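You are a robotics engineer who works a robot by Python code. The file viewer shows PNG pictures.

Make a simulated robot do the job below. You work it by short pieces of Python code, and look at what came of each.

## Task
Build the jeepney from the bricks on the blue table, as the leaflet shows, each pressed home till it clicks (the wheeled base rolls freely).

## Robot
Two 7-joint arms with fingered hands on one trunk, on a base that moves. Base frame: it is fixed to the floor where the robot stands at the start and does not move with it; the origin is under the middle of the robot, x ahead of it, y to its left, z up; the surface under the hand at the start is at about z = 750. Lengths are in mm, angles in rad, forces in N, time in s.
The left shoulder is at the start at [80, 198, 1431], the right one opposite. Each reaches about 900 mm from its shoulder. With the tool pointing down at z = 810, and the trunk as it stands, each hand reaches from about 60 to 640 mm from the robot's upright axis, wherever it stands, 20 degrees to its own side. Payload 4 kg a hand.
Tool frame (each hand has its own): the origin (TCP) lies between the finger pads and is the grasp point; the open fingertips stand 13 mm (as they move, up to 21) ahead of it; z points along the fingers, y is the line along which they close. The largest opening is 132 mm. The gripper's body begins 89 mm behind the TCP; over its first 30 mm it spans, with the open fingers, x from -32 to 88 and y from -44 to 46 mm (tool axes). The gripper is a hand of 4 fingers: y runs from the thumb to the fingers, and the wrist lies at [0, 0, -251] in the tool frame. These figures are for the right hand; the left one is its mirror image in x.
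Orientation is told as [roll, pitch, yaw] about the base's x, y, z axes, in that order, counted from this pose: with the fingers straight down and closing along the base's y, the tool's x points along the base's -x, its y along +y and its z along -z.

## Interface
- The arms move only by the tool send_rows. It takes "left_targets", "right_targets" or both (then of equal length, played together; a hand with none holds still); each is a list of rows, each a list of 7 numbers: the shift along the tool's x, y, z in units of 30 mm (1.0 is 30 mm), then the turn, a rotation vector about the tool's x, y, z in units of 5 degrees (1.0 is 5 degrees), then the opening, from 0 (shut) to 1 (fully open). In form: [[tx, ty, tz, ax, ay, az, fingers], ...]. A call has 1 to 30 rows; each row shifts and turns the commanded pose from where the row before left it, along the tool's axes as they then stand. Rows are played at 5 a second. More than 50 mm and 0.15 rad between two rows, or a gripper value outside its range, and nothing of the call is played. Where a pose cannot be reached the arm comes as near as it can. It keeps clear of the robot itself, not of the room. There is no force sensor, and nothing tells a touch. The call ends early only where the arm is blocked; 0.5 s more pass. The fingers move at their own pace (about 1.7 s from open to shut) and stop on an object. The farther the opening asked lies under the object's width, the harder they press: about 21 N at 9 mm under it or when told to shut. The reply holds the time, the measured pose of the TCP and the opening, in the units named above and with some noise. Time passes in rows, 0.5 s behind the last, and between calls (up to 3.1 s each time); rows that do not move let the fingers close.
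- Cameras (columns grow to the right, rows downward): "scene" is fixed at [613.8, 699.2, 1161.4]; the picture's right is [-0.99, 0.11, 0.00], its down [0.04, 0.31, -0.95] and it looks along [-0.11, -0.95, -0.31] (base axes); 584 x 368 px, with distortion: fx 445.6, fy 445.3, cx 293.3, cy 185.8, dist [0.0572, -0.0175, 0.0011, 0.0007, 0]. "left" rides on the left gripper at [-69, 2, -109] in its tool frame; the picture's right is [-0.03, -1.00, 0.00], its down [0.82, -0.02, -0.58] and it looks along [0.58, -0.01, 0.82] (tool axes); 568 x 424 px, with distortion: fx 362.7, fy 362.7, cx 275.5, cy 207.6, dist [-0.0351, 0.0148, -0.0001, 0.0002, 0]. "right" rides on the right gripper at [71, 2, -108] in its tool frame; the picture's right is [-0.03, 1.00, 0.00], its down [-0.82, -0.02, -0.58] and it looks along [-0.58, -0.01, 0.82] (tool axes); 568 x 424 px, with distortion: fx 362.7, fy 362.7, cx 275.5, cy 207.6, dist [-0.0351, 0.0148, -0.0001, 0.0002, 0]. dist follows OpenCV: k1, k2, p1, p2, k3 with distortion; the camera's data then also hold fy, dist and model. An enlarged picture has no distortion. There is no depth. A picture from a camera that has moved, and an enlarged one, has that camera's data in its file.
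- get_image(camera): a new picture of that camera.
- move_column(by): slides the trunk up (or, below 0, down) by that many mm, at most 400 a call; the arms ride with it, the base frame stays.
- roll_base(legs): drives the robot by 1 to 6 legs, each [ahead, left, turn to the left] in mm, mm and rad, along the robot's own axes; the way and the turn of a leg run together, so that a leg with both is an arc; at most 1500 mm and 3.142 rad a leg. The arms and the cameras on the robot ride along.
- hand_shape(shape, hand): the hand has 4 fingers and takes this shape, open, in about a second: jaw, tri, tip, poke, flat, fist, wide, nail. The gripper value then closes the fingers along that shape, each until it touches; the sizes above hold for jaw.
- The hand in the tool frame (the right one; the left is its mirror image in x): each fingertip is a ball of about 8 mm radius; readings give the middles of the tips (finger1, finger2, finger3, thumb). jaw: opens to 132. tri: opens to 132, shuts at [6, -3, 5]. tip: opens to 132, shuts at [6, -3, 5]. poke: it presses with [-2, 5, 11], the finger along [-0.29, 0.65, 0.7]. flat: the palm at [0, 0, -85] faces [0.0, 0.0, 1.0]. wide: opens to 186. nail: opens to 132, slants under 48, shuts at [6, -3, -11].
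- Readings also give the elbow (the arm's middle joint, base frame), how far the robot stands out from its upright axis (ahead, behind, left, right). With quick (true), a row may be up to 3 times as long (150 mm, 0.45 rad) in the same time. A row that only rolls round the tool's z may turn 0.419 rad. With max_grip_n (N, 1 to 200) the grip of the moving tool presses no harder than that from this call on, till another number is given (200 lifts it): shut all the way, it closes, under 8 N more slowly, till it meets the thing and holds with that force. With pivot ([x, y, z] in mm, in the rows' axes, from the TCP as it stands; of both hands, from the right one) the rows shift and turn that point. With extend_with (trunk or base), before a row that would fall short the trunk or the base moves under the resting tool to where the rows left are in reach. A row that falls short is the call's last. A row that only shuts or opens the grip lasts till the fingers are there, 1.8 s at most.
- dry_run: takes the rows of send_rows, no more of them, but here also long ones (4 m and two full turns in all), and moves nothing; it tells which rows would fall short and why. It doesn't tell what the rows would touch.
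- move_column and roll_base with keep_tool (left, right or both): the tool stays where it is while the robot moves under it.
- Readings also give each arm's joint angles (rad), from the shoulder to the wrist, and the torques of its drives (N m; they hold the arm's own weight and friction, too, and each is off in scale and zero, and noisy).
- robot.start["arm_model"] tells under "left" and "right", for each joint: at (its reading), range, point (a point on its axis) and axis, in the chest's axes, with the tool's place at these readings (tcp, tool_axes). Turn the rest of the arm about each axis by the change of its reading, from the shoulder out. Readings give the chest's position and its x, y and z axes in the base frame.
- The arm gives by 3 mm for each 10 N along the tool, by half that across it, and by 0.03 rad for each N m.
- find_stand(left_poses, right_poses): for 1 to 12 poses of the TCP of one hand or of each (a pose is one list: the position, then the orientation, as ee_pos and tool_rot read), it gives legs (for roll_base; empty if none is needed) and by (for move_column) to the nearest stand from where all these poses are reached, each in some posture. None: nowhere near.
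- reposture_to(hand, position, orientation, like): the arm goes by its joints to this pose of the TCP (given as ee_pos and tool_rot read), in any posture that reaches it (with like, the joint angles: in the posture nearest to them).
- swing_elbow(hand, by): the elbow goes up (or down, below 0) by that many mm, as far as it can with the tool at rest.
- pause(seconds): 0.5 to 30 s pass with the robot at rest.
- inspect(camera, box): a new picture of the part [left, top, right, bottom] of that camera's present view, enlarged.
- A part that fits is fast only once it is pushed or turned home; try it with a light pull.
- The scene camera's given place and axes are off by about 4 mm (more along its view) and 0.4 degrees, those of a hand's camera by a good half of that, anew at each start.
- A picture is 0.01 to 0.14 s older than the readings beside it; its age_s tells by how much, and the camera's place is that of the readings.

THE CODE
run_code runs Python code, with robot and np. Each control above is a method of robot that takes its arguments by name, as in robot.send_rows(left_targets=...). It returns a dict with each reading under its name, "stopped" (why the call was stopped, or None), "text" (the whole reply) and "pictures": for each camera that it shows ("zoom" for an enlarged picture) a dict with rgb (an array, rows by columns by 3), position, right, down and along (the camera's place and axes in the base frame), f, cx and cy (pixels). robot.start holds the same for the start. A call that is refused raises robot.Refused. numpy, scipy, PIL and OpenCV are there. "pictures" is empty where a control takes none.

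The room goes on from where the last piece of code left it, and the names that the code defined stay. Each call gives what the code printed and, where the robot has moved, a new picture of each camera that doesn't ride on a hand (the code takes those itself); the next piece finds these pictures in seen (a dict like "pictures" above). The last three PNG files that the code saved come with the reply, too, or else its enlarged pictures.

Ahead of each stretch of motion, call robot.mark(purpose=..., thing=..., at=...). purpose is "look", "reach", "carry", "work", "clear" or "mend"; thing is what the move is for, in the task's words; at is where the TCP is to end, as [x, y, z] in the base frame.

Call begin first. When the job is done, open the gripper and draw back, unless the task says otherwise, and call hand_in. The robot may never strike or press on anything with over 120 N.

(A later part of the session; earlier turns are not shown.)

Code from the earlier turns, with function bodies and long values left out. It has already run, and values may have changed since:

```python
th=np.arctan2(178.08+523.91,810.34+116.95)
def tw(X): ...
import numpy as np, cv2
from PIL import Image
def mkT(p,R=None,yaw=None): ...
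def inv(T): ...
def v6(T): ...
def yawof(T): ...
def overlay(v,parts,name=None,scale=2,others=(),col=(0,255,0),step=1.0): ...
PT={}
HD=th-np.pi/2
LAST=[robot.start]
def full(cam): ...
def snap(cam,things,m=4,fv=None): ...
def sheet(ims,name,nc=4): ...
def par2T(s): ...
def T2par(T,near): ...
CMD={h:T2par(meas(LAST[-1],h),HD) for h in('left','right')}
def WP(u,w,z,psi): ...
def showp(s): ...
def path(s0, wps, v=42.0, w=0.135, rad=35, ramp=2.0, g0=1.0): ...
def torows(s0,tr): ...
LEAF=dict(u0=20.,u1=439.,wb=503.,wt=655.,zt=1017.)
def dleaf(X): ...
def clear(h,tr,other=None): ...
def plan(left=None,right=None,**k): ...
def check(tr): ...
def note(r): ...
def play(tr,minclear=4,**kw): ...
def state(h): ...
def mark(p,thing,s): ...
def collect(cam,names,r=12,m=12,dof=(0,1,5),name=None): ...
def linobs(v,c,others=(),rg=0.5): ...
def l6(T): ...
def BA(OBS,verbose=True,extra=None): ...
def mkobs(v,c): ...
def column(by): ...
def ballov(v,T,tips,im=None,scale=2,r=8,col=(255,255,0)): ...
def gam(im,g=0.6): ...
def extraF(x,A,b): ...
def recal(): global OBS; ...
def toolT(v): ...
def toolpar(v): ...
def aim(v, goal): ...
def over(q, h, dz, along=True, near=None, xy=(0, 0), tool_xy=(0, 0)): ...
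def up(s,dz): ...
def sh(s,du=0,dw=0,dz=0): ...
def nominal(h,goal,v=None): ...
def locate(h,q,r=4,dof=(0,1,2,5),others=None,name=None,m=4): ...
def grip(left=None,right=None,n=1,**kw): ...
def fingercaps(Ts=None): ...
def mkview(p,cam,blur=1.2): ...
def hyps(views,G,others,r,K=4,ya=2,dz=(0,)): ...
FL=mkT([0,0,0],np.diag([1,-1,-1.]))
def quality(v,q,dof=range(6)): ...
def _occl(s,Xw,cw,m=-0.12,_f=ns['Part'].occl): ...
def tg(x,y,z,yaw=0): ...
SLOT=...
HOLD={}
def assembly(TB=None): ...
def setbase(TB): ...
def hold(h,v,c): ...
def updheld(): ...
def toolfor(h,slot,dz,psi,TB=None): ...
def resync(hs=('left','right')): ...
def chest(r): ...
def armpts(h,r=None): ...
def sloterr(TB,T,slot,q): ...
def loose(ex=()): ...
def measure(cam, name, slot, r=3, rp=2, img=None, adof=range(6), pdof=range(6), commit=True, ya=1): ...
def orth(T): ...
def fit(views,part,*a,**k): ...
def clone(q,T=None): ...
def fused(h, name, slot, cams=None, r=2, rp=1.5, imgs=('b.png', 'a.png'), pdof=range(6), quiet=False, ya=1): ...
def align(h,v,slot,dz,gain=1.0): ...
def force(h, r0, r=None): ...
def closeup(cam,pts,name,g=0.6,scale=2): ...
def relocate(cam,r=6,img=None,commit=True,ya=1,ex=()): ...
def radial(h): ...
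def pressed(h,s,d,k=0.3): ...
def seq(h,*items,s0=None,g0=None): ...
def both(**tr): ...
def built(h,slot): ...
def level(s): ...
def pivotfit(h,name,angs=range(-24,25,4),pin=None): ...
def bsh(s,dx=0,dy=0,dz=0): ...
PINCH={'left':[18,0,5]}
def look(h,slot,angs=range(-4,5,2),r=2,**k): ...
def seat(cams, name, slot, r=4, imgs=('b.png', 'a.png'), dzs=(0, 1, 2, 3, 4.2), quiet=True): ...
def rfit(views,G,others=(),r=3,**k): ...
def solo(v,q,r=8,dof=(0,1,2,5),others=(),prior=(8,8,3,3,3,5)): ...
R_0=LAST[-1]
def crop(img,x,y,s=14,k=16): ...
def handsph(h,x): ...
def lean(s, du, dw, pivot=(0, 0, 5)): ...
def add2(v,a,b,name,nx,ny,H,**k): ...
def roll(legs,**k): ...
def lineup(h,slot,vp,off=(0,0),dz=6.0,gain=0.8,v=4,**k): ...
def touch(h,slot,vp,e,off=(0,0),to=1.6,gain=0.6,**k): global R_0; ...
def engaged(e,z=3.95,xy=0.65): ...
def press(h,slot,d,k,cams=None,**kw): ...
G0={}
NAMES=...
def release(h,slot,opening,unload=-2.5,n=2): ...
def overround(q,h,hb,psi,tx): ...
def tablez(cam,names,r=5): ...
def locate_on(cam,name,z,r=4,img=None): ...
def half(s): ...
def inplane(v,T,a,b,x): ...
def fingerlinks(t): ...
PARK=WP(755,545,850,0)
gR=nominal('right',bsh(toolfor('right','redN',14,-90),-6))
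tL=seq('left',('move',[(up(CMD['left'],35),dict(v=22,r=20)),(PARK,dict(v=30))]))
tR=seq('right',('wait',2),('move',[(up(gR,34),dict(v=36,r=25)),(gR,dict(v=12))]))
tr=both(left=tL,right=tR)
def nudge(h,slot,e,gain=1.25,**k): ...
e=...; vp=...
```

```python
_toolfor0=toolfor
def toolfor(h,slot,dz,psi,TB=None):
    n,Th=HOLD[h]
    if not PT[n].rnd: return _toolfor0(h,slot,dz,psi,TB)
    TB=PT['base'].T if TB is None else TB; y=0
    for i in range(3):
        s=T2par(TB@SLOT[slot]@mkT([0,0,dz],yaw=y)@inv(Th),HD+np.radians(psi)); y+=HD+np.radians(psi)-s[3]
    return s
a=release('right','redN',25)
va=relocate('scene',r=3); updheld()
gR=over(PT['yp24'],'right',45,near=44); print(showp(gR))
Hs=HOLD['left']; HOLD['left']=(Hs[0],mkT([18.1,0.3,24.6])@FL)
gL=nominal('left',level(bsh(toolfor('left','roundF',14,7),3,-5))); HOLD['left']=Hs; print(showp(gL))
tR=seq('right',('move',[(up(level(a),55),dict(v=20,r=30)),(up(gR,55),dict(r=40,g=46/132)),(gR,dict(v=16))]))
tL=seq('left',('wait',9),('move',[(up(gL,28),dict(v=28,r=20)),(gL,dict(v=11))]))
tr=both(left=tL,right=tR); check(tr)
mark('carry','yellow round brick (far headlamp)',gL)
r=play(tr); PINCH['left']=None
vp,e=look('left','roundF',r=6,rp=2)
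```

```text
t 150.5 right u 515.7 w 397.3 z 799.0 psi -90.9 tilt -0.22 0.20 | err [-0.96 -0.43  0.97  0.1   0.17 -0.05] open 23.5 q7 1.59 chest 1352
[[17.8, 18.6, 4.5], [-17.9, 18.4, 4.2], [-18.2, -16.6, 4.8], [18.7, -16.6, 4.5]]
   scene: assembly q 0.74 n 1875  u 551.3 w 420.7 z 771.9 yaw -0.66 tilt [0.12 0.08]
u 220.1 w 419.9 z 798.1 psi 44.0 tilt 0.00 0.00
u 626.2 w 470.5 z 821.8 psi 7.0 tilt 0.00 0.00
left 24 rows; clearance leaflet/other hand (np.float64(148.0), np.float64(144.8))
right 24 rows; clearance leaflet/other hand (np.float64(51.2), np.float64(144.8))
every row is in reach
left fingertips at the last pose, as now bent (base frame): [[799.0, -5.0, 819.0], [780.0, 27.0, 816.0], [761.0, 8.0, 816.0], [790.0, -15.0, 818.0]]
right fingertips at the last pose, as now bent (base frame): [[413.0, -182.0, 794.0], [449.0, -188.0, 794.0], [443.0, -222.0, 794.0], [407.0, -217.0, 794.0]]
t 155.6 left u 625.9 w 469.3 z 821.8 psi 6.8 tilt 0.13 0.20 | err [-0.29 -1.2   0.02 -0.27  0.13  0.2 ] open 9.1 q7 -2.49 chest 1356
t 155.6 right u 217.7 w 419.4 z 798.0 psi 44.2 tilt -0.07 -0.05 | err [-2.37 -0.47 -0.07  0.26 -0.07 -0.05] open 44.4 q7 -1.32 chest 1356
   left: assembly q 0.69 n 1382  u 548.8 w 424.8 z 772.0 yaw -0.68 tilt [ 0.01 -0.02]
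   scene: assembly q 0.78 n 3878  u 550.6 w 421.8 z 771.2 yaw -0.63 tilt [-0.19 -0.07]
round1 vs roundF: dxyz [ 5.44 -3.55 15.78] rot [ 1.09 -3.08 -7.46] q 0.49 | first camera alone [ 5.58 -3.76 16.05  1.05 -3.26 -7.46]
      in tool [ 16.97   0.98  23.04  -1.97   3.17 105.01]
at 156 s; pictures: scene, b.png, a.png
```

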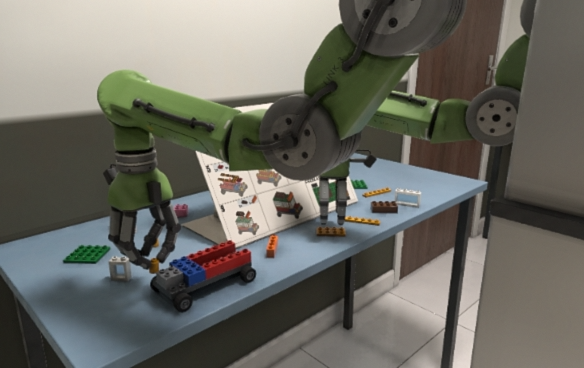

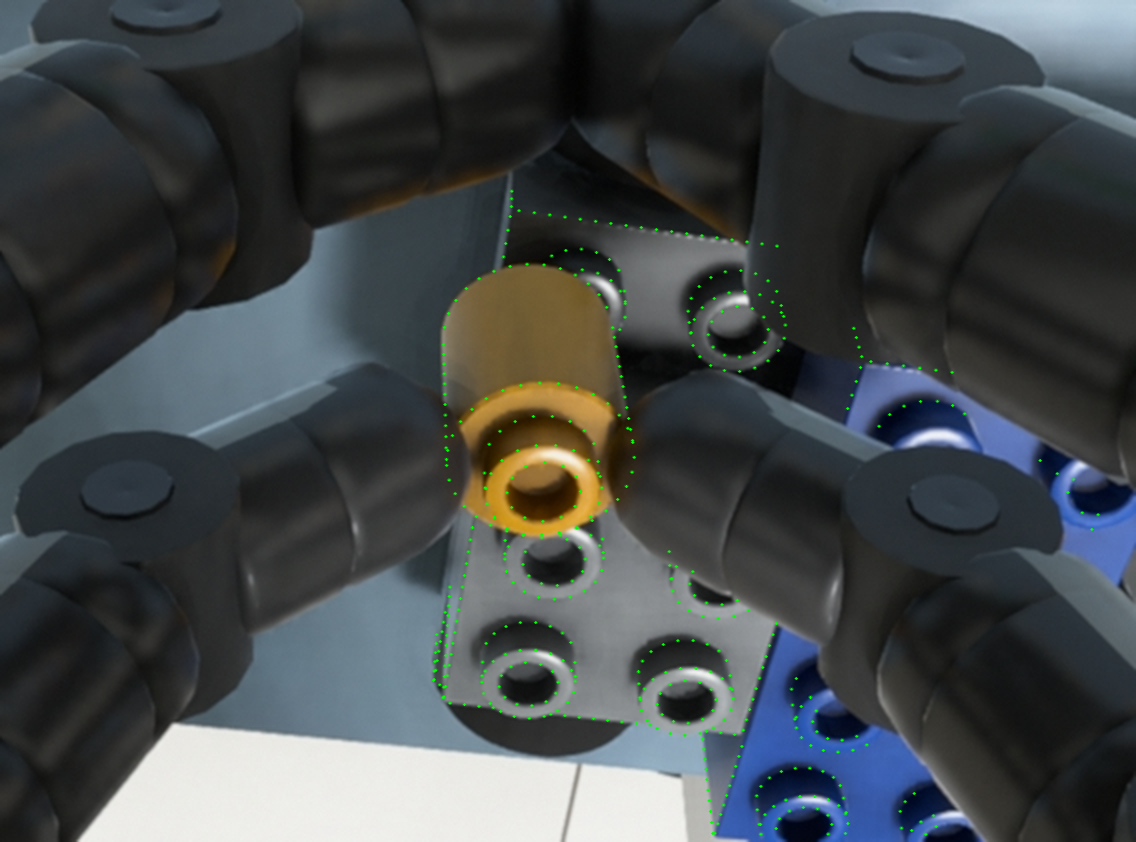

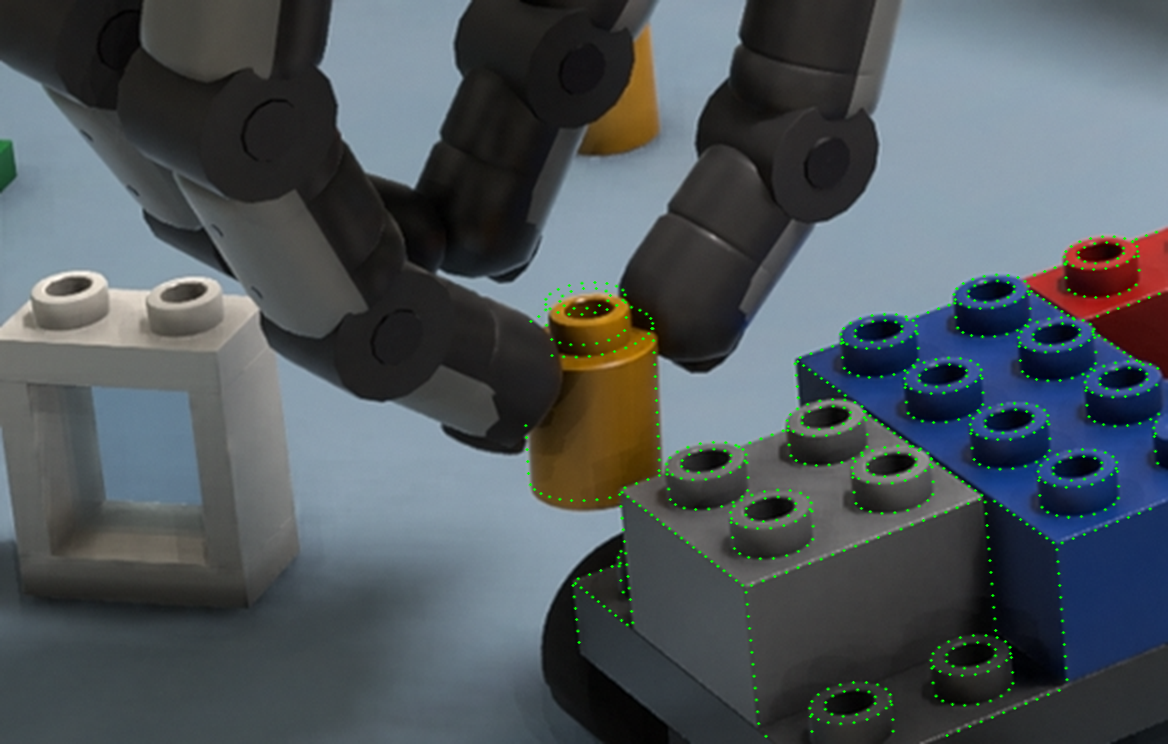

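```python
import inspect as _insp
for k_,v_ in SLOT.items(): print(k_, v6(v_) if isinstance(v_,np.ndarray) else v_)
print(NAMES, LEAF, PARK)
```

```text
blue [32.   0.   9.6  0.   0.  90. ]
gray [64.   0.   9.6  0.   0.   0. ]
redN [-32.   24.    9.6   0.    0.    0. ]
redF [-32.  -24.    9.6   0.    0.    0. ]
roundN [72.  24.   9.6  0.   0.   0. ]
roundF [ 72.  -24.    9.6   0.    0.    0. ]
rp [64.   0.  28.8  0.   0.   0. ]
yp24 [32.   0.  28.8  0.   0.  90. ]
y16N [-32.   24.   28.8   0.    0.    0. ]
y16F [-32.  -24.   28.8   0.    0.    0. ]
screen [40.   0.  35.2  0.   0.  90. ]
w2N [ 0.  24.  35.2  0.   0.   0. ]
w2F [  0.  -24.   35.2   0.    0.    0. ]
w4N [-48.   24.   35.2   0.    0.    0. ]
w4F [-48.  -24.   35.2   0.    0.    0. ]
greenR [-48.    0.   73.6   0.    0.    0. ]
greenF [16.   0.  73.6  0.   0.   0. ]
brown [-32.   0.  80.   0.   0.   0.]
orange [40.  0. 80.  0.  0. 90.]
{'redF': 'red 1x6 brick (far wall)', 'redN': 'red 1x6 brick (near wall)', 'roundN': 'yellow round brick (near headlamp)', 'roundF': 'yellow round brick (far headlamp)', 'rp': 'red 2x2 plate', 'yp24': 'yellow 2x4 plate', 'y16N': 'yellow 1x6 plate (near wall)', 'y16F': 'yellow 1x6 plate (far wall)', 'screen': '1x4 window (windscreen)', 'w2N': '1x2 window (near wall)', 'w2F': '1x2 window (far wall)', 'w4N': '1x4 window (near wall)', 'w4F': '1x4 window (far wall)', 'greenR': 'green 4x4 plate (rear roof)', 'greenF': 'green 4x4 plate (front roof)', 'brown': 'brown 2x4 brick', 'orange': 'orange 1x4 brick'} {'u0': np.float64(10.897030191852517), 'u1': np.float64(437.64490043645924), 'wb': np.float64(503.4439290699239), 'wt': np.float64(655.68660569986), 'zt': np.float64(1014.2689447821422)} [930.91  21.18 850.    -0.92   0.     0.  ]
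at 156 s; pictures: none, as the robot has not moved
```

```python
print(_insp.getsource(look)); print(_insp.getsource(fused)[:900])
for cam in('left','right','scene'):
    p=robot.get_image(camera=cam)['pictures'][cam]; Image.fromarray(p['rgb']).resize((p['rgb'].shape[1]*2,p['rgb'].shape[0]*2),Image.LANCZOS).save(cam+'.png')
for h in CMD: state(h)
print(LAST[-1]['left_fingertips'])
```

```text
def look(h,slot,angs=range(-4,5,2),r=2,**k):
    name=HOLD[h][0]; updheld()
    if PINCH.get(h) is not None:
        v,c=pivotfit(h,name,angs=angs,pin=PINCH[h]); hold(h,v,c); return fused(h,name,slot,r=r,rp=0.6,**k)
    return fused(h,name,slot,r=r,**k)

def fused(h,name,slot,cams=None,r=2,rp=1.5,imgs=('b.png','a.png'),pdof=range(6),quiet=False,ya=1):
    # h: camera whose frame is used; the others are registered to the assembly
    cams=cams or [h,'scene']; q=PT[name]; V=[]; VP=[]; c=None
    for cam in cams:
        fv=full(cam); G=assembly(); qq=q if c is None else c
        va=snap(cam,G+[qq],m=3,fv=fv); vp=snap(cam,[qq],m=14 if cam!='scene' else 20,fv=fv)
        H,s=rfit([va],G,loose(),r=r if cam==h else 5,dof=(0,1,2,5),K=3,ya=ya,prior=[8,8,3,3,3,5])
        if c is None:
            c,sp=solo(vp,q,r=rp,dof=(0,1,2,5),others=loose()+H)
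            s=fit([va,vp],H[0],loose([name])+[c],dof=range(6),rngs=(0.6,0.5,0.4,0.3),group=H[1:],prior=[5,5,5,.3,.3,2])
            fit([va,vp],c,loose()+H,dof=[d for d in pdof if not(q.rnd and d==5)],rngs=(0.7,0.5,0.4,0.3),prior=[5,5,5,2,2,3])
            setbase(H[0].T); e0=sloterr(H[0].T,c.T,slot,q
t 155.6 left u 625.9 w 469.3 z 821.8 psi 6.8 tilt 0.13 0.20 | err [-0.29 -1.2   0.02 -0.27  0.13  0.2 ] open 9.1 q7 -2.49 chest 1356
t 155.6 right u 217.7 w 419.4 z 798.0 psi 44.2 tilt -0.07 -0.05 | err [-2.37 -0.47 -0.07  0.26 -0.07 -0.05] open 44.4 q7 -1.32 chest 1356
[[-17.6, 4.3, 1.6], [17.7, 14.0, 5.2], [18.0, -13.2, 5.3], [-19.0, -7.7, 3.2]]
at 156 s; pictures: left.png, right.png, scene.png
```

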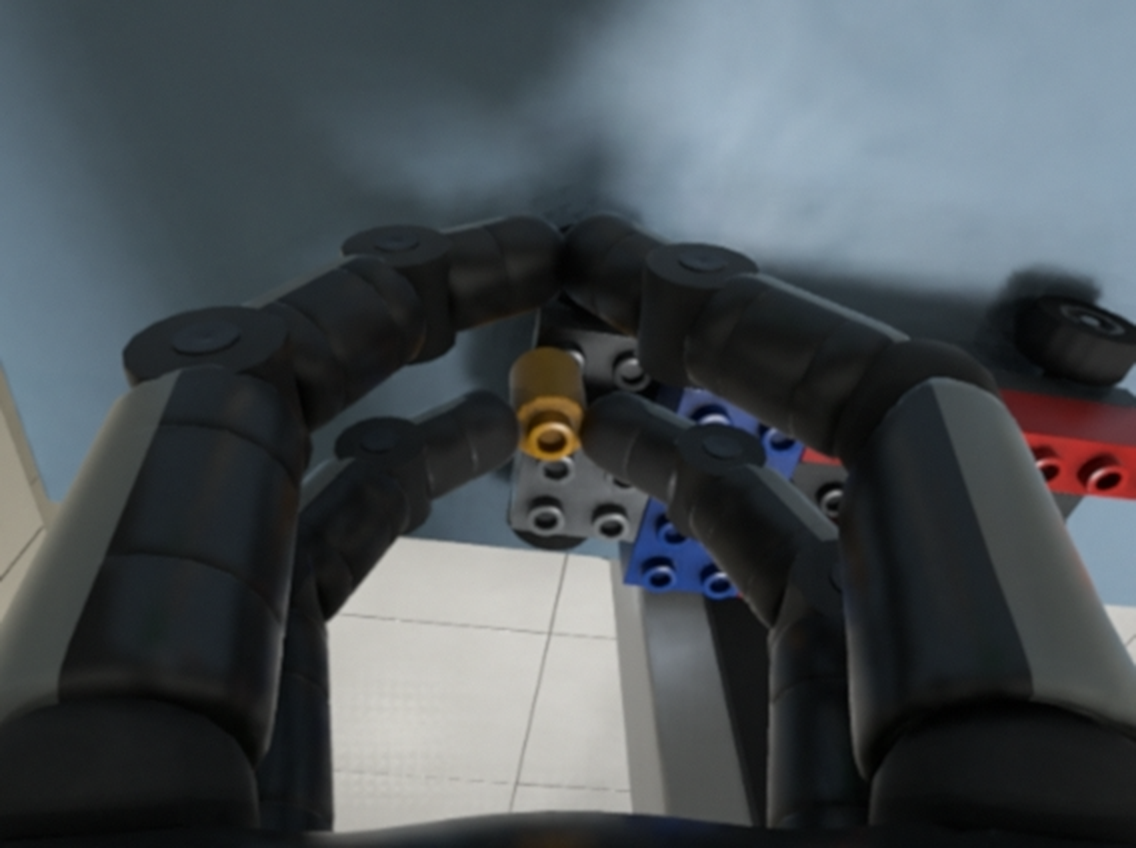

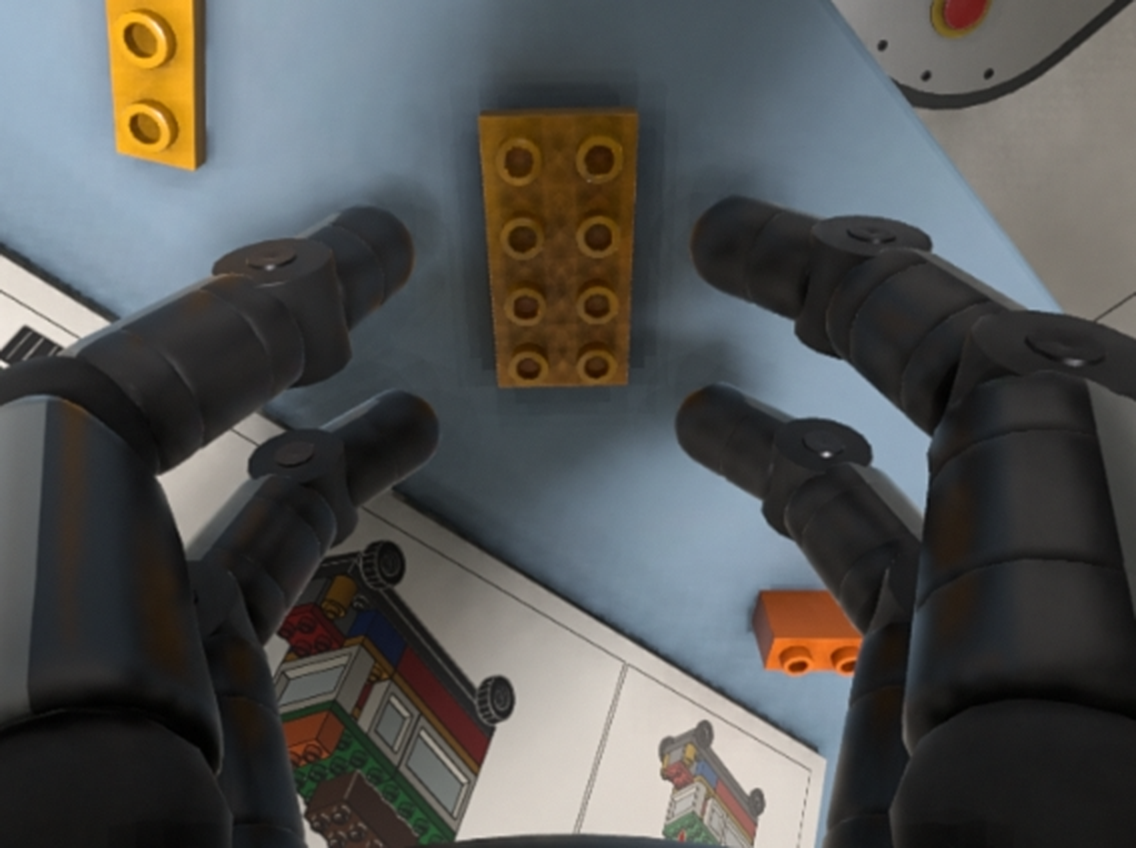

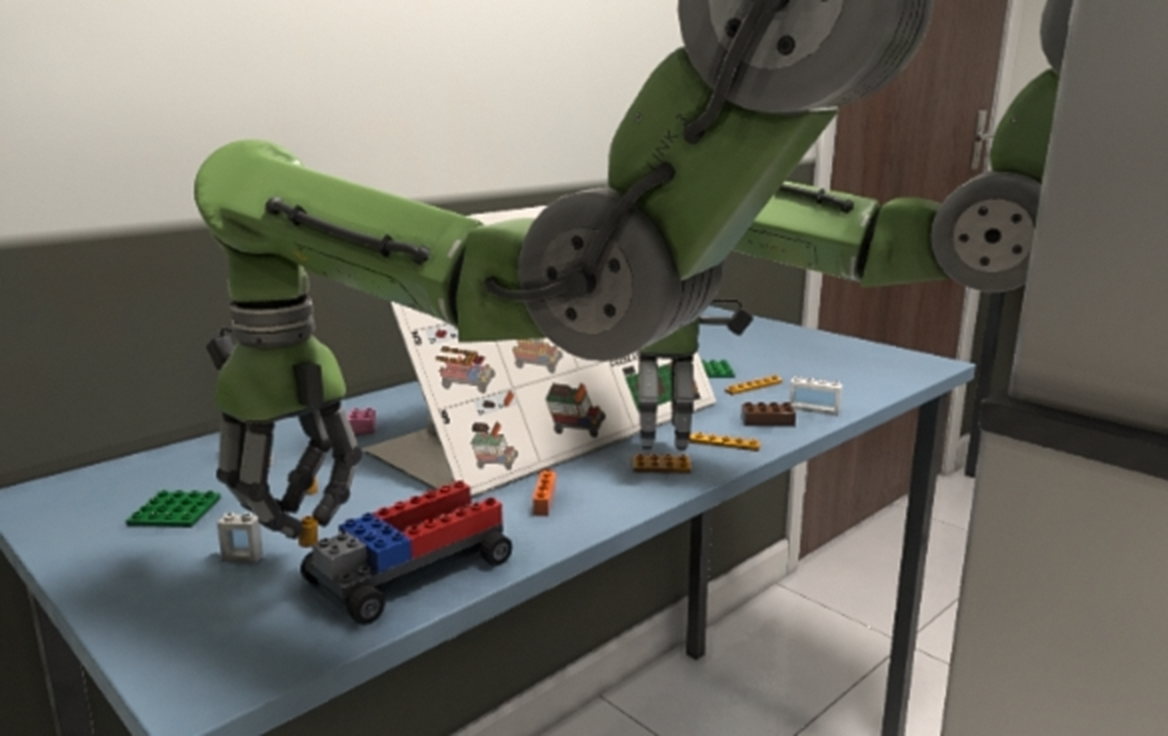

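```python
HOLD['left']=('round1',mkT([18.1,0.6,24.6])@FL)
print(v6(FL))
def fused2(h,slot,cams=None,r=2,imgs=('b.png','a.png'),R=2.0,dzs=(-1.5,0,1.5),pdof=(0,1,2,3,4,5),pr=(3,3,3,2,2,3),quiet=False,ya=1):
    # register every camera to the assembly first, then fit the held part in all views from several starts
    name=HOLD[h][0]; updheld(); cams=cams or [h,'scene']; q=PT[name]; V=[]; VP=[]
    for i,cam in enumerate(cams):
        fv=full(cam); G=assembly(); qq=q if i==0 else c0
        va=snap(cam,G+[qq],m=3,fv=fv); vp=snap(cam,[qq],m=14 if cam!='scene' else 18,fv=fv)
        H,s=rfit([va],G,loose(),r=r if cam==h else 5,dof=(0,1,2,5),K=3,ya=ya,prior=[8,8,3,3,3,5])
        s=fit([va,vp],H[0],loose([name])+[q if i==0 else clone(c0,H[0].T@inv(PT['base'].T)@c0.T)],dof=range(6),rngs=(0.6,0.5,0.4,0.3),group=H[1:],prior=[5,5,5,.3,.3,2])
        if not quiet: print('   %s: assembly q %.2f n %d  u %.1f w %.1f z %.1f yaw %.2f tilt'%(cam,s['inl'],s['n'],*tw(H[0].T[:3,3]),np.degrees(yawof(H[0].T)-th)),np.degrees(l6(mkT([0,0,0],yaw=-yawof(H[0].T))@H[0].T)[3:5]))
        if i==0: setbase(H[0].T); c0=clone(q)
        else:
            D=PT['base'].T@inv(H[0].T)
            for x in(va,vp): x.T=orth(D@x.T)
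        V+=[vp]; VP.append(vp)
    A=assembly(); oth=loose([name])+A; best=None; dof=[d for d in pdof if not(q.rnd and d==5)]
    ray=c0.T[:3,3]-VP[0].T[:3,3]; ray/=np.linalg.norm(ray); cand=[]
    for dz in dzs:
        c1=clone(c0); c1.T[:3,3]+=ray*dz
        for T in hyps([VP[0]],[c1],oth,R,K=2,ya=0 if q.rnd else 2):
            c=clone(c0,T)
            try:
                fit(V,c,oth,dof=[d for d in dof if d not in(3,4)],rngs=(1.0,0.8,0.6),prior=pr)
                s=fit(V,c,oth,dof=dof,rngs=(0.7,0.5,0.4,0.3),prior=pr)
            except Exception as ex: continue
            cand.append((s['inl'],c,s))
    cand.sort(key=lambda x:-x[0]); _,c,s=cand[0]
    e=sloterr(PT['base'].T,c.T,slot,q); PT[name].T=orth(c.T)
    print('%s vs %s: dxyz'%(name,slot),e[:3],'rot',e[3:],'q %.2f'%s['inl'],'| others',[(x[0],np.round(sloterr(PT['base'].T,x[1].T,slot,q)[:3],1).tolist()) for x in cand[1:3]])
    HOLD[h]=(name,orth(inv(toolT(VP[0]))@c.T)); print('      in tool',v6(HOLD[h][1]@FL))
    for x,n in zip(VP,imgs):
        if n: overlay(x,A+[c],n,others=loose([name]),step=1.5)
    return VP[0],e
vp,e=fused2('left','roundF')
```

```text
[  0.   0.   0. 180.   0.   0.]
   left: assembly q 0.71 n 1323  u 548.8 w 424.9 z 772.0 yaw -0.69 tilt [-0.06 -0.07]
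   scene: assembly q 0.78 n 3841  u 550.5 w 421.9 z 771.1 yaw -0.61 tilt [-0.21 -0.08]
round1 vs roundF: dxyz [ 5.34 -3.02 14.79] rot [ 0.26 -2.55  7.59] q 0.59 | others [(0.59, [5.3, -3.1, 14.7]), (0.56, [5.3, -3.1, 14.7])]
      in tool [17.48  0.95 23.94 -2.59 -0.14 -0.01]
at 156 s; pictures: b.png, a.png
```

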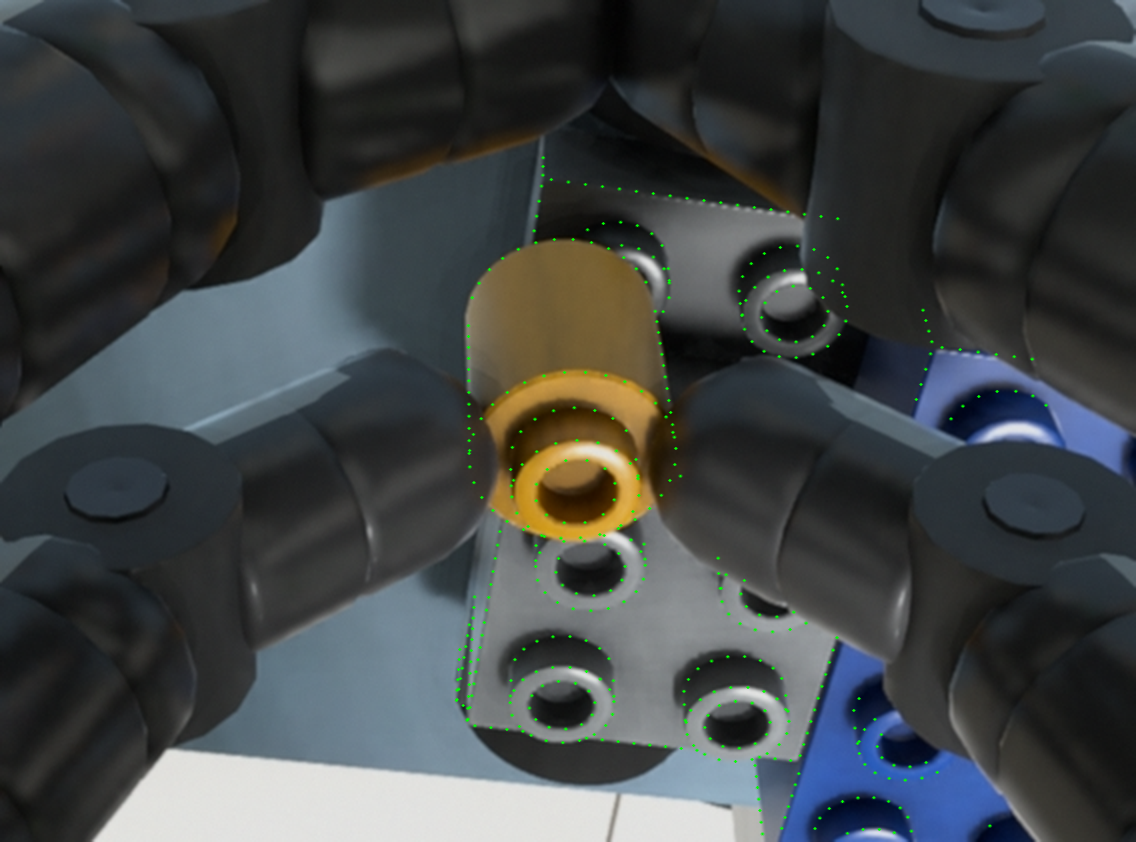

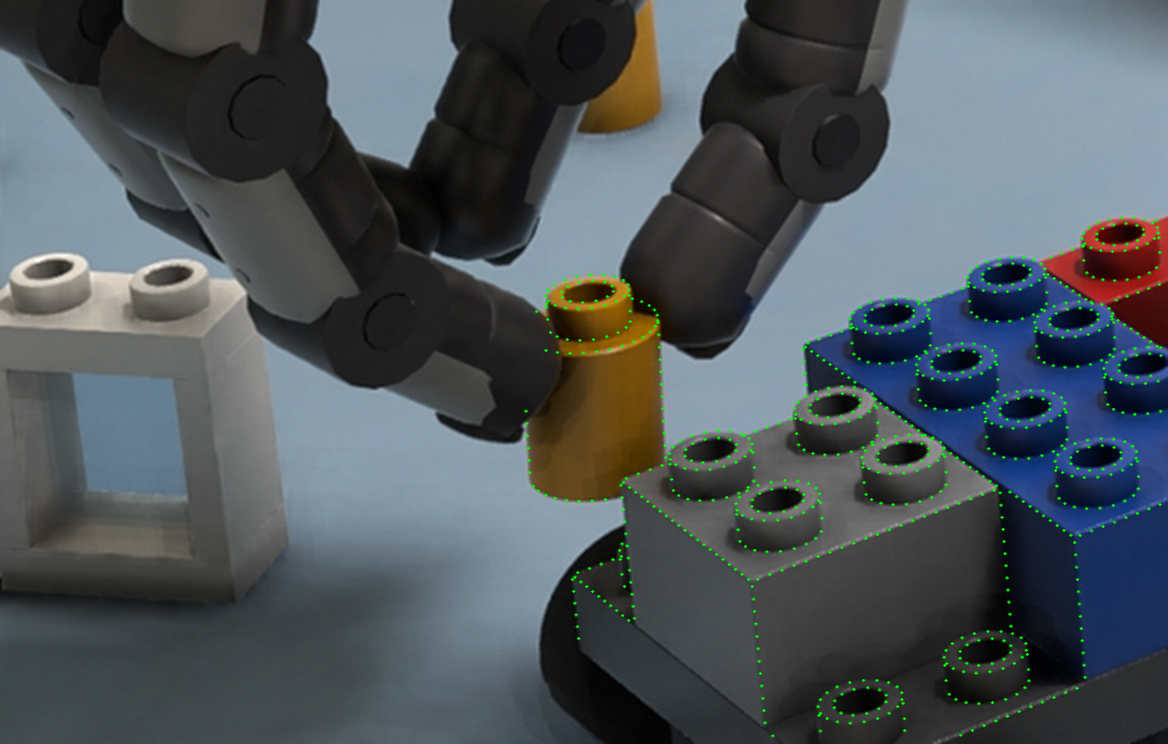

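```python
look0=look
def look(h,slot,angs=range(-4,5,2),r=2,**k):
    name=HOLD[h][0]; updheld()
    if PINCH.get(h) is not None:
        v,c=pivotfit(h,name,angs=angs,pin=PINCH[h]); hold(h,v,c); return fused2(h,slot,r=r,R=0.8,dzs=(-1,0,1),**k)
    return fused2(h,slot,r=r,**k)
g=bsh(align('left',vp,'roundF',6.3,0.8),0,-0.7); print(showp(g))
mark('carry',NAMES['roundF'],g)
vp,e=lineup('left','roundF',vp,off=(0,-0.7),dz=6.3,gain=0.8,v=4)
```

```text
u 622.0 w 468.0 z 813.3 psi 7.1 tilt -1.48 1.42
t 157.1 left u 622.6 w 465.7 z 813.1 psi 7.3 tilt -1.24 1.27 | err [ 0.64 -2.28 -0.23  0.12  0.23 -0.15] open 9.1 q7 -2.48 chest 1356
   left: assembly q 0.66 n 1502  u 549.3 w 424.5 z 771.8 yaw -0.69 tilt [-0.08 -0.04]
   scene: assembly q 0.78 n 3940  u 550.6 w 421.8 z 771.2 yaw -0.58 tilt [-0.19 -0.09]
round1 vs roundF: dxyz [ 0.71 -0.61  5.82] rot [-0.09 -1.46  8.04] q 0.64 | others [(0.64, [0.7, -0.6, 5.8]), (0.64, [0.7, -0.6, 5.8])]
      in tool [17.72  1.1  24.42 -3.33 -0.23 -0.01]
at 157 s; pictures: scene, b.png, a.png
```

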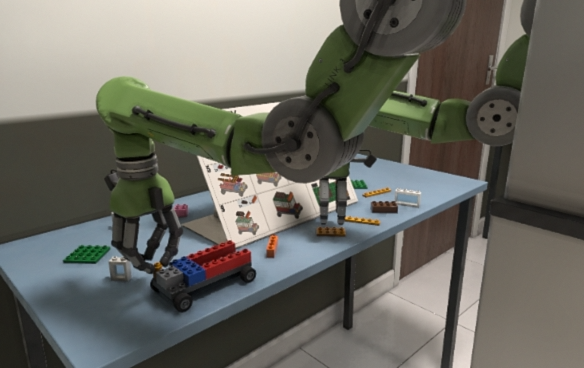

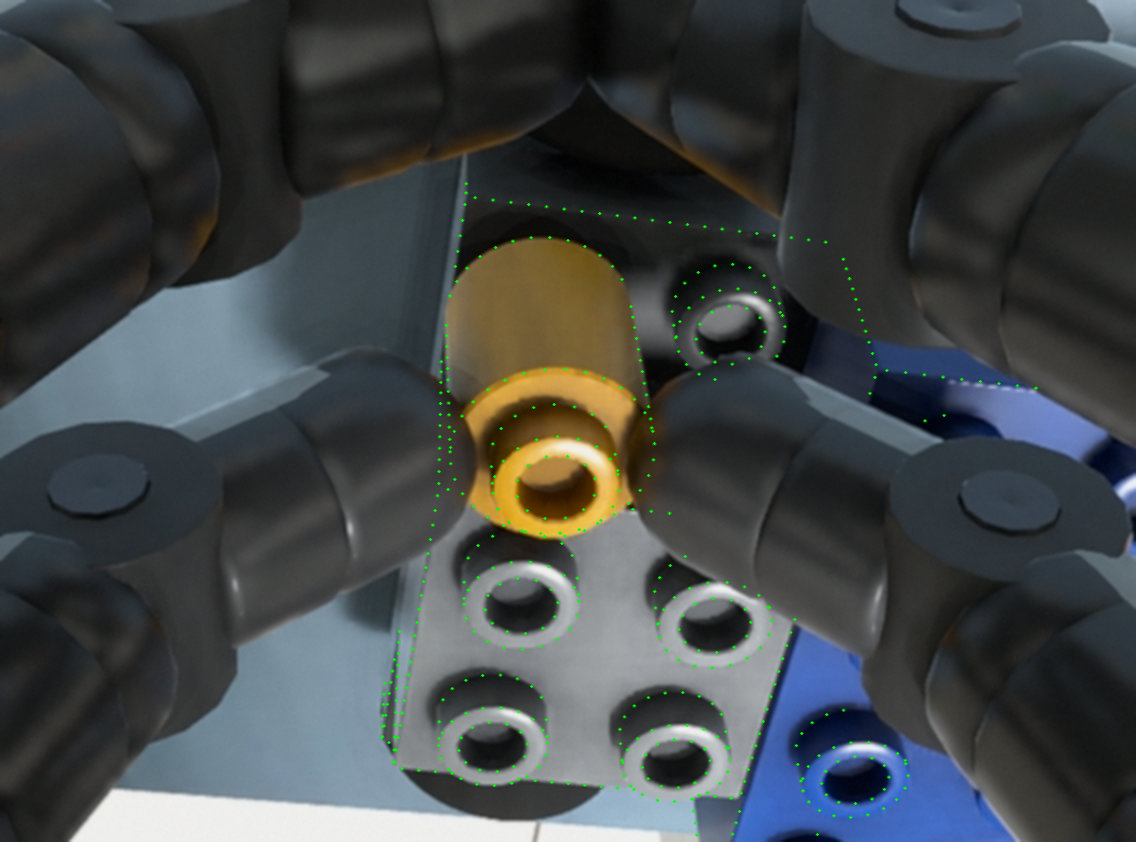

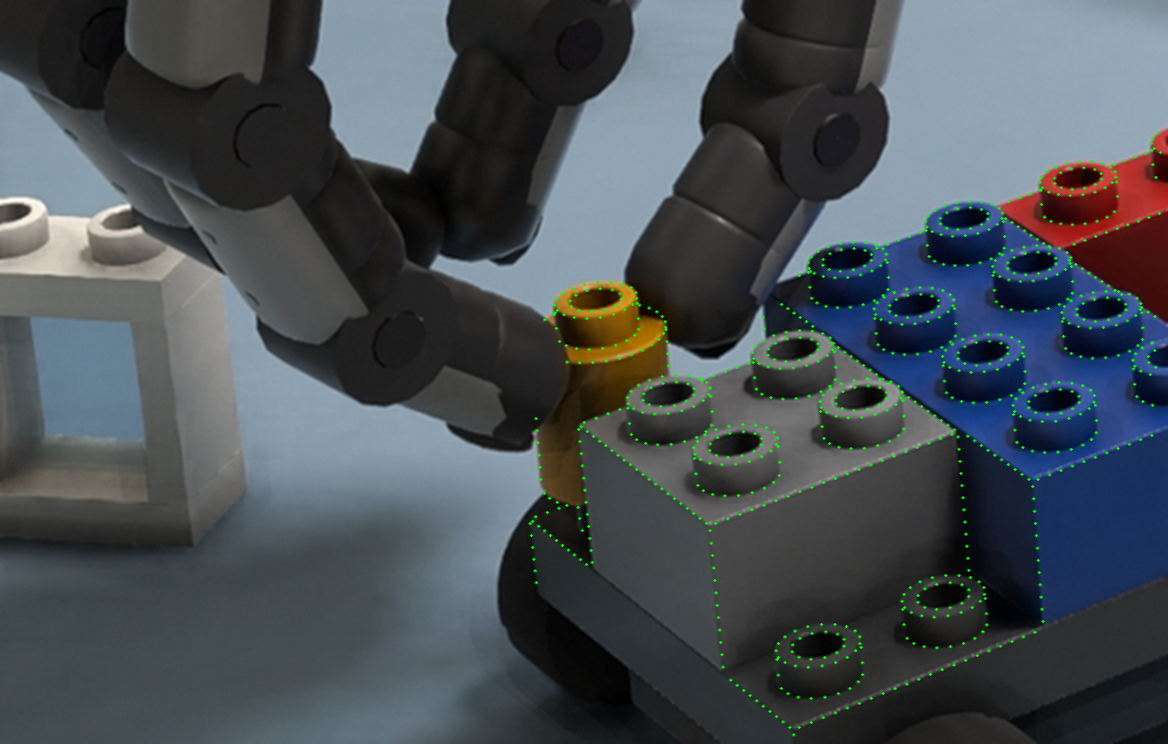

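```python
vp,e=touch('left','roundF',vp,e,off=(0,-0.1),to=1.7,gain=0.6)
print(LAST[-1]['left_fingertips'])
```

```text
t 158.5 left u 622.3 w 465.2 z 808.6 psi 6.9 tilt -1.79 2.02 | err [ 0.43 -2.29 -0.55 -0.08  0.21 -0.1 ] open 9.1 q7 -2.48 chest 1356
   F [-1.26 -2.61  4.77]
   left: assembly q 0.68 n 1493  u 549.3 w 423.3 z 772.4 yaw -0.76 tilt [-0.11 -0.11]
   scene: assembly q 0.78 n 3902  u 550.1 w 421.7 z 771.2 yaw -0.58 tilt [-0.19 -0.12]
round1 vs roundF: dxyz [ 0.04 -0.26  2.88] rot [-0.34 -1.04  7.72] q 0.69 | others [(0.69, [0.0, -0.3, 2.9]), (0.68, [0.0, -0.3, 2.9])]
      in tool [17.94  1.15 24.07 -3.85 -0.6   0.  ]
[[-17.6, 4.3, 1.6], [17.8, 12.3, 5.3], [18.0, -13.2, 5.3], [-19.0, -7.7, 3.2]]
at 159 s; pictures: scene, b.png, a.png
```

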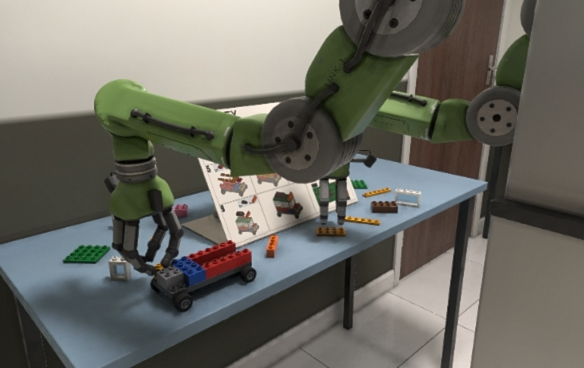

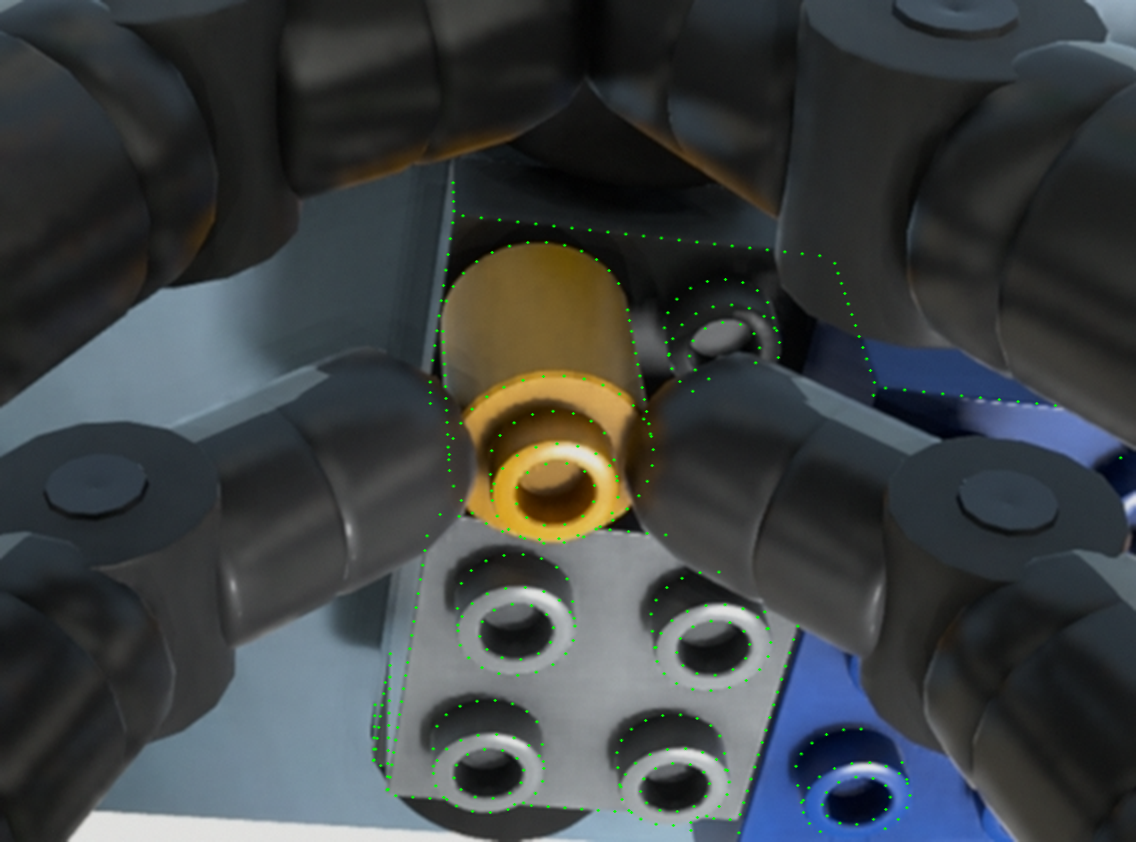

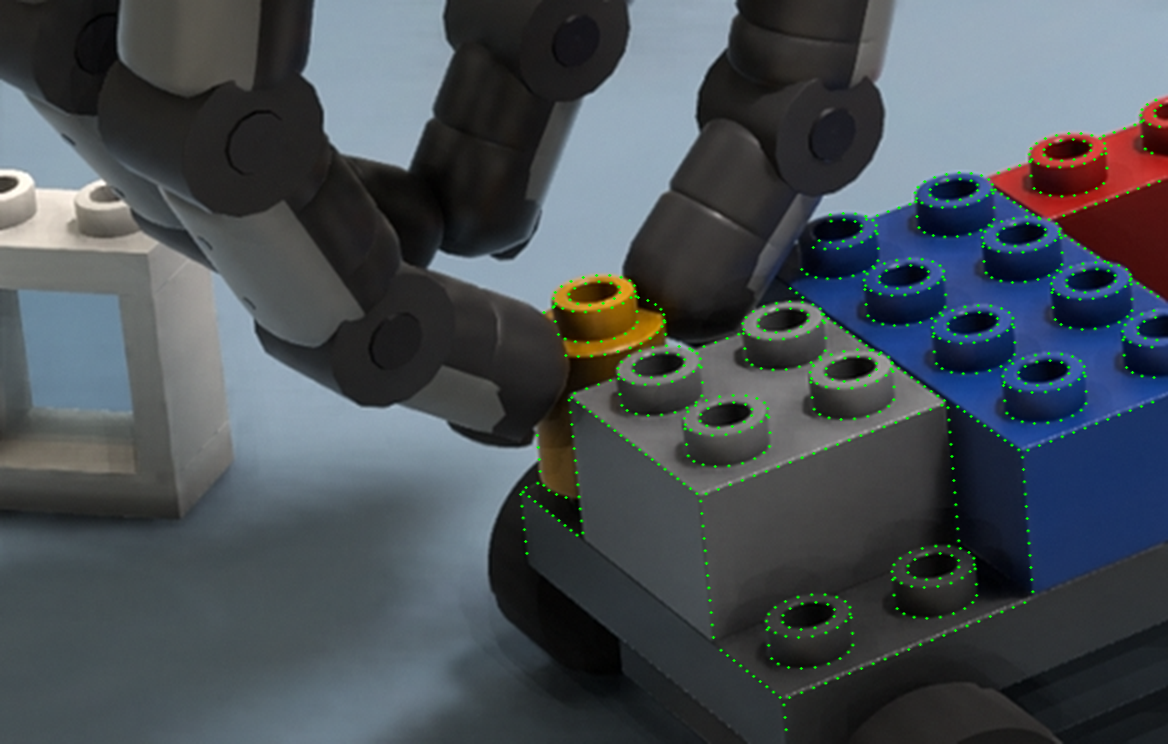

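```python
vp,e=press('left','roundF',5.6,0.13)
```

```text
t 159.4 left u 621.6 w 465.1 z 806.3 psi 7.0 tilt -1.87 2.10 | err [-0.04 -1.71  1.05  0.04  0.13 -0.03] open 9.2 q7 -2.48 chest 1356
   F [-1.03 -0.65  3.93] [[-17.6, 4.3, 1.6], [17.8, 12.3, 5.3], [18.0, -13.2, 5.3], [-19.0, -7.7, 3.2]]
   left: assembly q 0.68 n 1506  u 548.1 w 423.4 z 771.8 yaw -0.69 tilt [ 0.03 -0.13]
   scene: assembly q 0.78 n 3902  u 550.2 w 421.5 z 771.4 yaw -0.53 tilt [-0.17 -0.1 ]
round1 in roundF: dxyz [0.03 0.11 0.16] rot [-0.06 -0.58  0.  ] q 0.58 corner gaps [0.08 0.23 0.09 0.25]
      in tool [18.01  0.95 24.   -3.55  0.05  7.81]
at 160 s; pictures: scene, b.png, a.png
```

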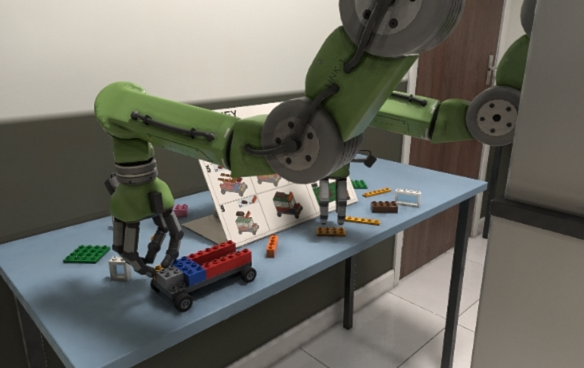

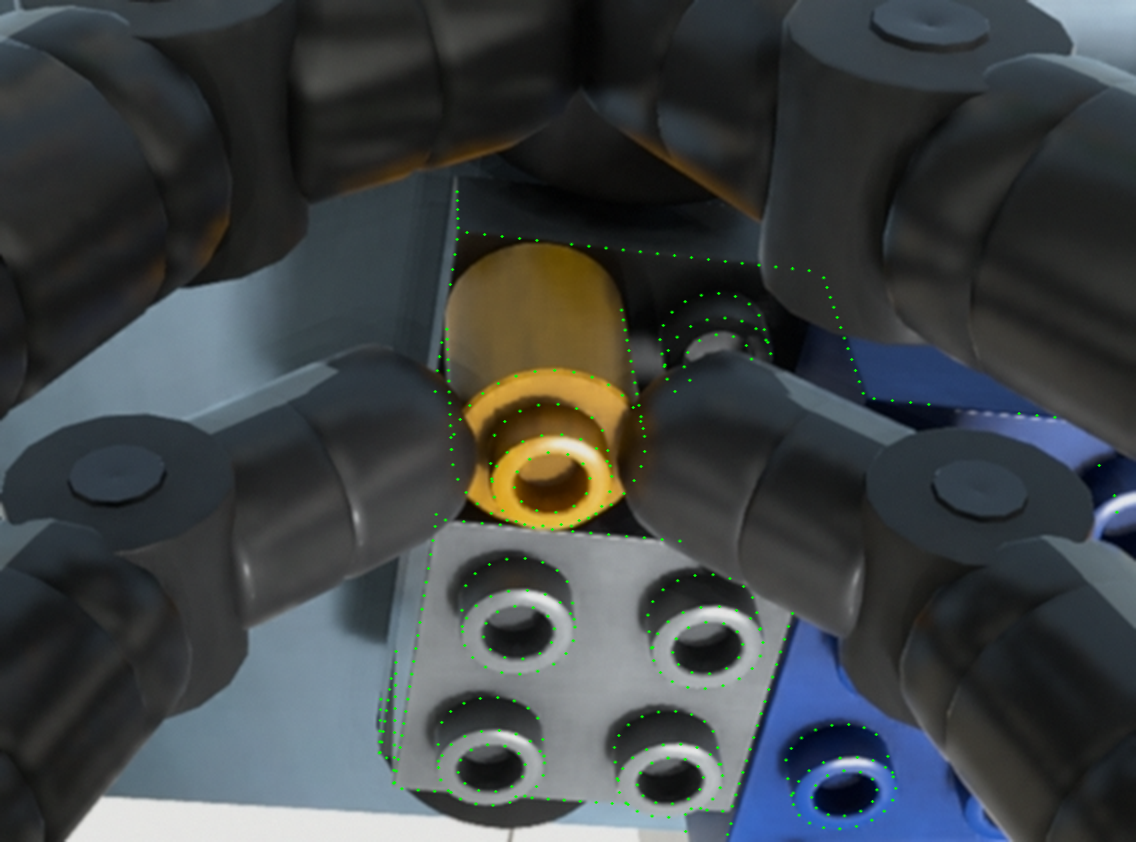

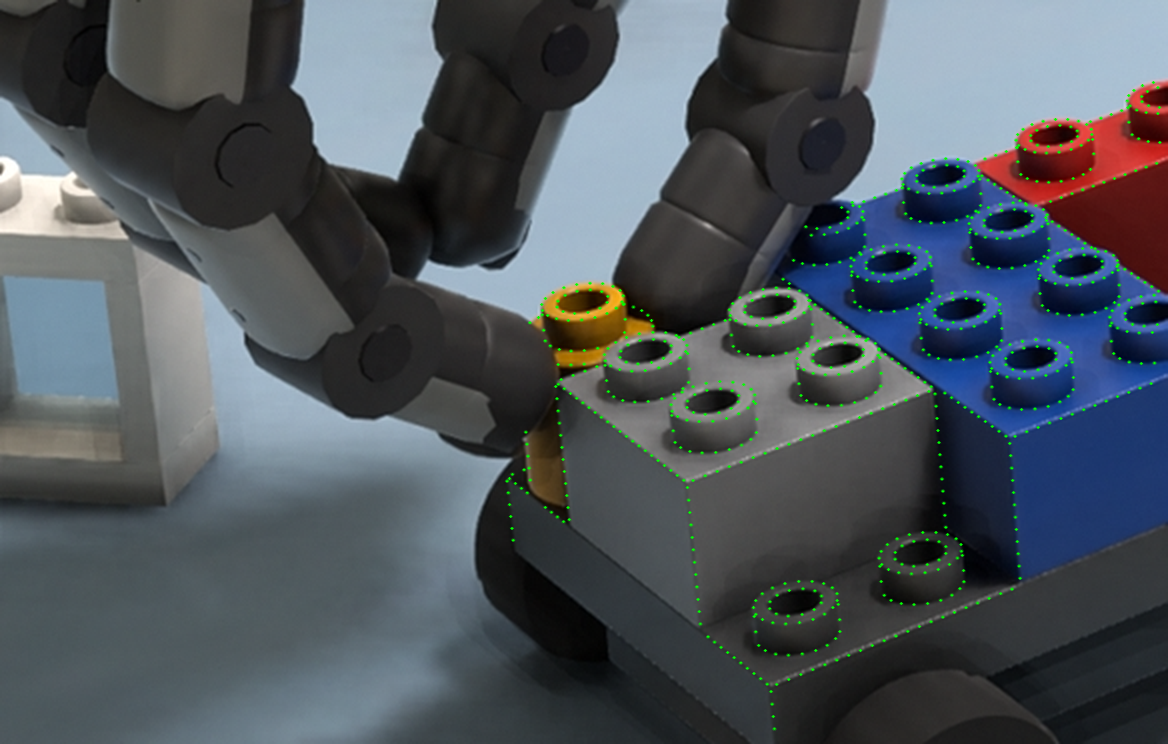

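```python
a=bsh(up(G0['left'],-0.3),0.8,0)
hov=overround(PT['round2'],'left',20.3+27,0,-18); print(showp(hov))
tr=both(left=seq('left',('move',[(a,dict(v=4))]),('grip',18,2),('wait',1),('move',[(bsh(a,1,0,12),dict(v=8,r=4)),(level(up(a,48)),dict(v=20,g=30/132)),(sh(hov,0,-25,35),dict(v=36,g=38/132)),(hov,dict(v=20))])))
check(tr)
```

```text
u 535.5 w 615.8 z 800.4 psi 0.0 tilt 0.00 0.00
left 17 rows; clearance leaflet/other hand (np.float64(36.2), np.float64(246.0))
every row is in reach
left fingertips at the last pose, as now bent (base frame): [[813.0, -178.0, 798.0], [798.0, -144.0, 795.0], [777.0, -160.0, 795.0], [803.0, -186.0, 797.0]]
at 160 s; pictures: scene
```

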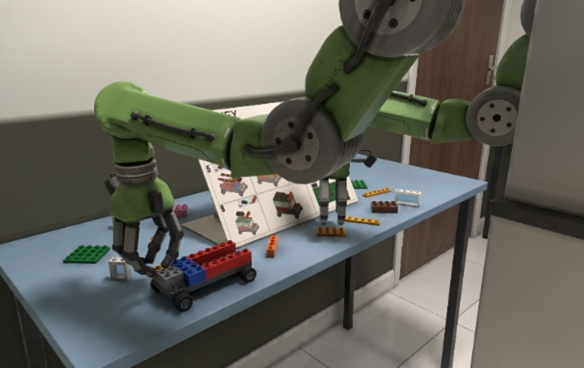

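```python
built('left','roundF'); mark('clear',NAMES['roundF'],up(a,48))
play({'left':tr['left'][:5]})
mark('reach',NAMES['roundN'],up(hov,-27))
play({'left':tr['left'][5:]})
relocate('scene',img='a.png')
zt=tablez('left',['win2a','pink','win4a']) if False else None
v,c=locate('left',PT['round2'],r=5,name='b.png',m=12)
```

```text
t 161.0 left u 623.7 w 466.3 z 806.8 psi 7.0 tilt -1.91 2.06 | err [ 1.06 -1.21 -0.35  0.04  0.09 -0.07] open 18.4 q7 -2.48 chest 1356
t 164.1 left u 535.2 w 613.5 z 800.7 psi 0.3 tilt 0.05 -0.25 | err [-0.31 -2.34  0.33  0.33  0.05 -0.25] open 37.1 q7 -2.20 chest 1357
   scene: assembly q 0.77 n 2681  u 547.9 w 422.2 z 771.0 yaw -0.66 tilt [-0.11 -0.1 ]
left round2  u 536.0 w 633.3 z 749.9  yaw(vs u) -37.8 n 172 inl 0.83 rms 0.35 | in tool [-19.49  -1.32  48.71]
at 164 s; pictures: scene, a.png, b.png
```

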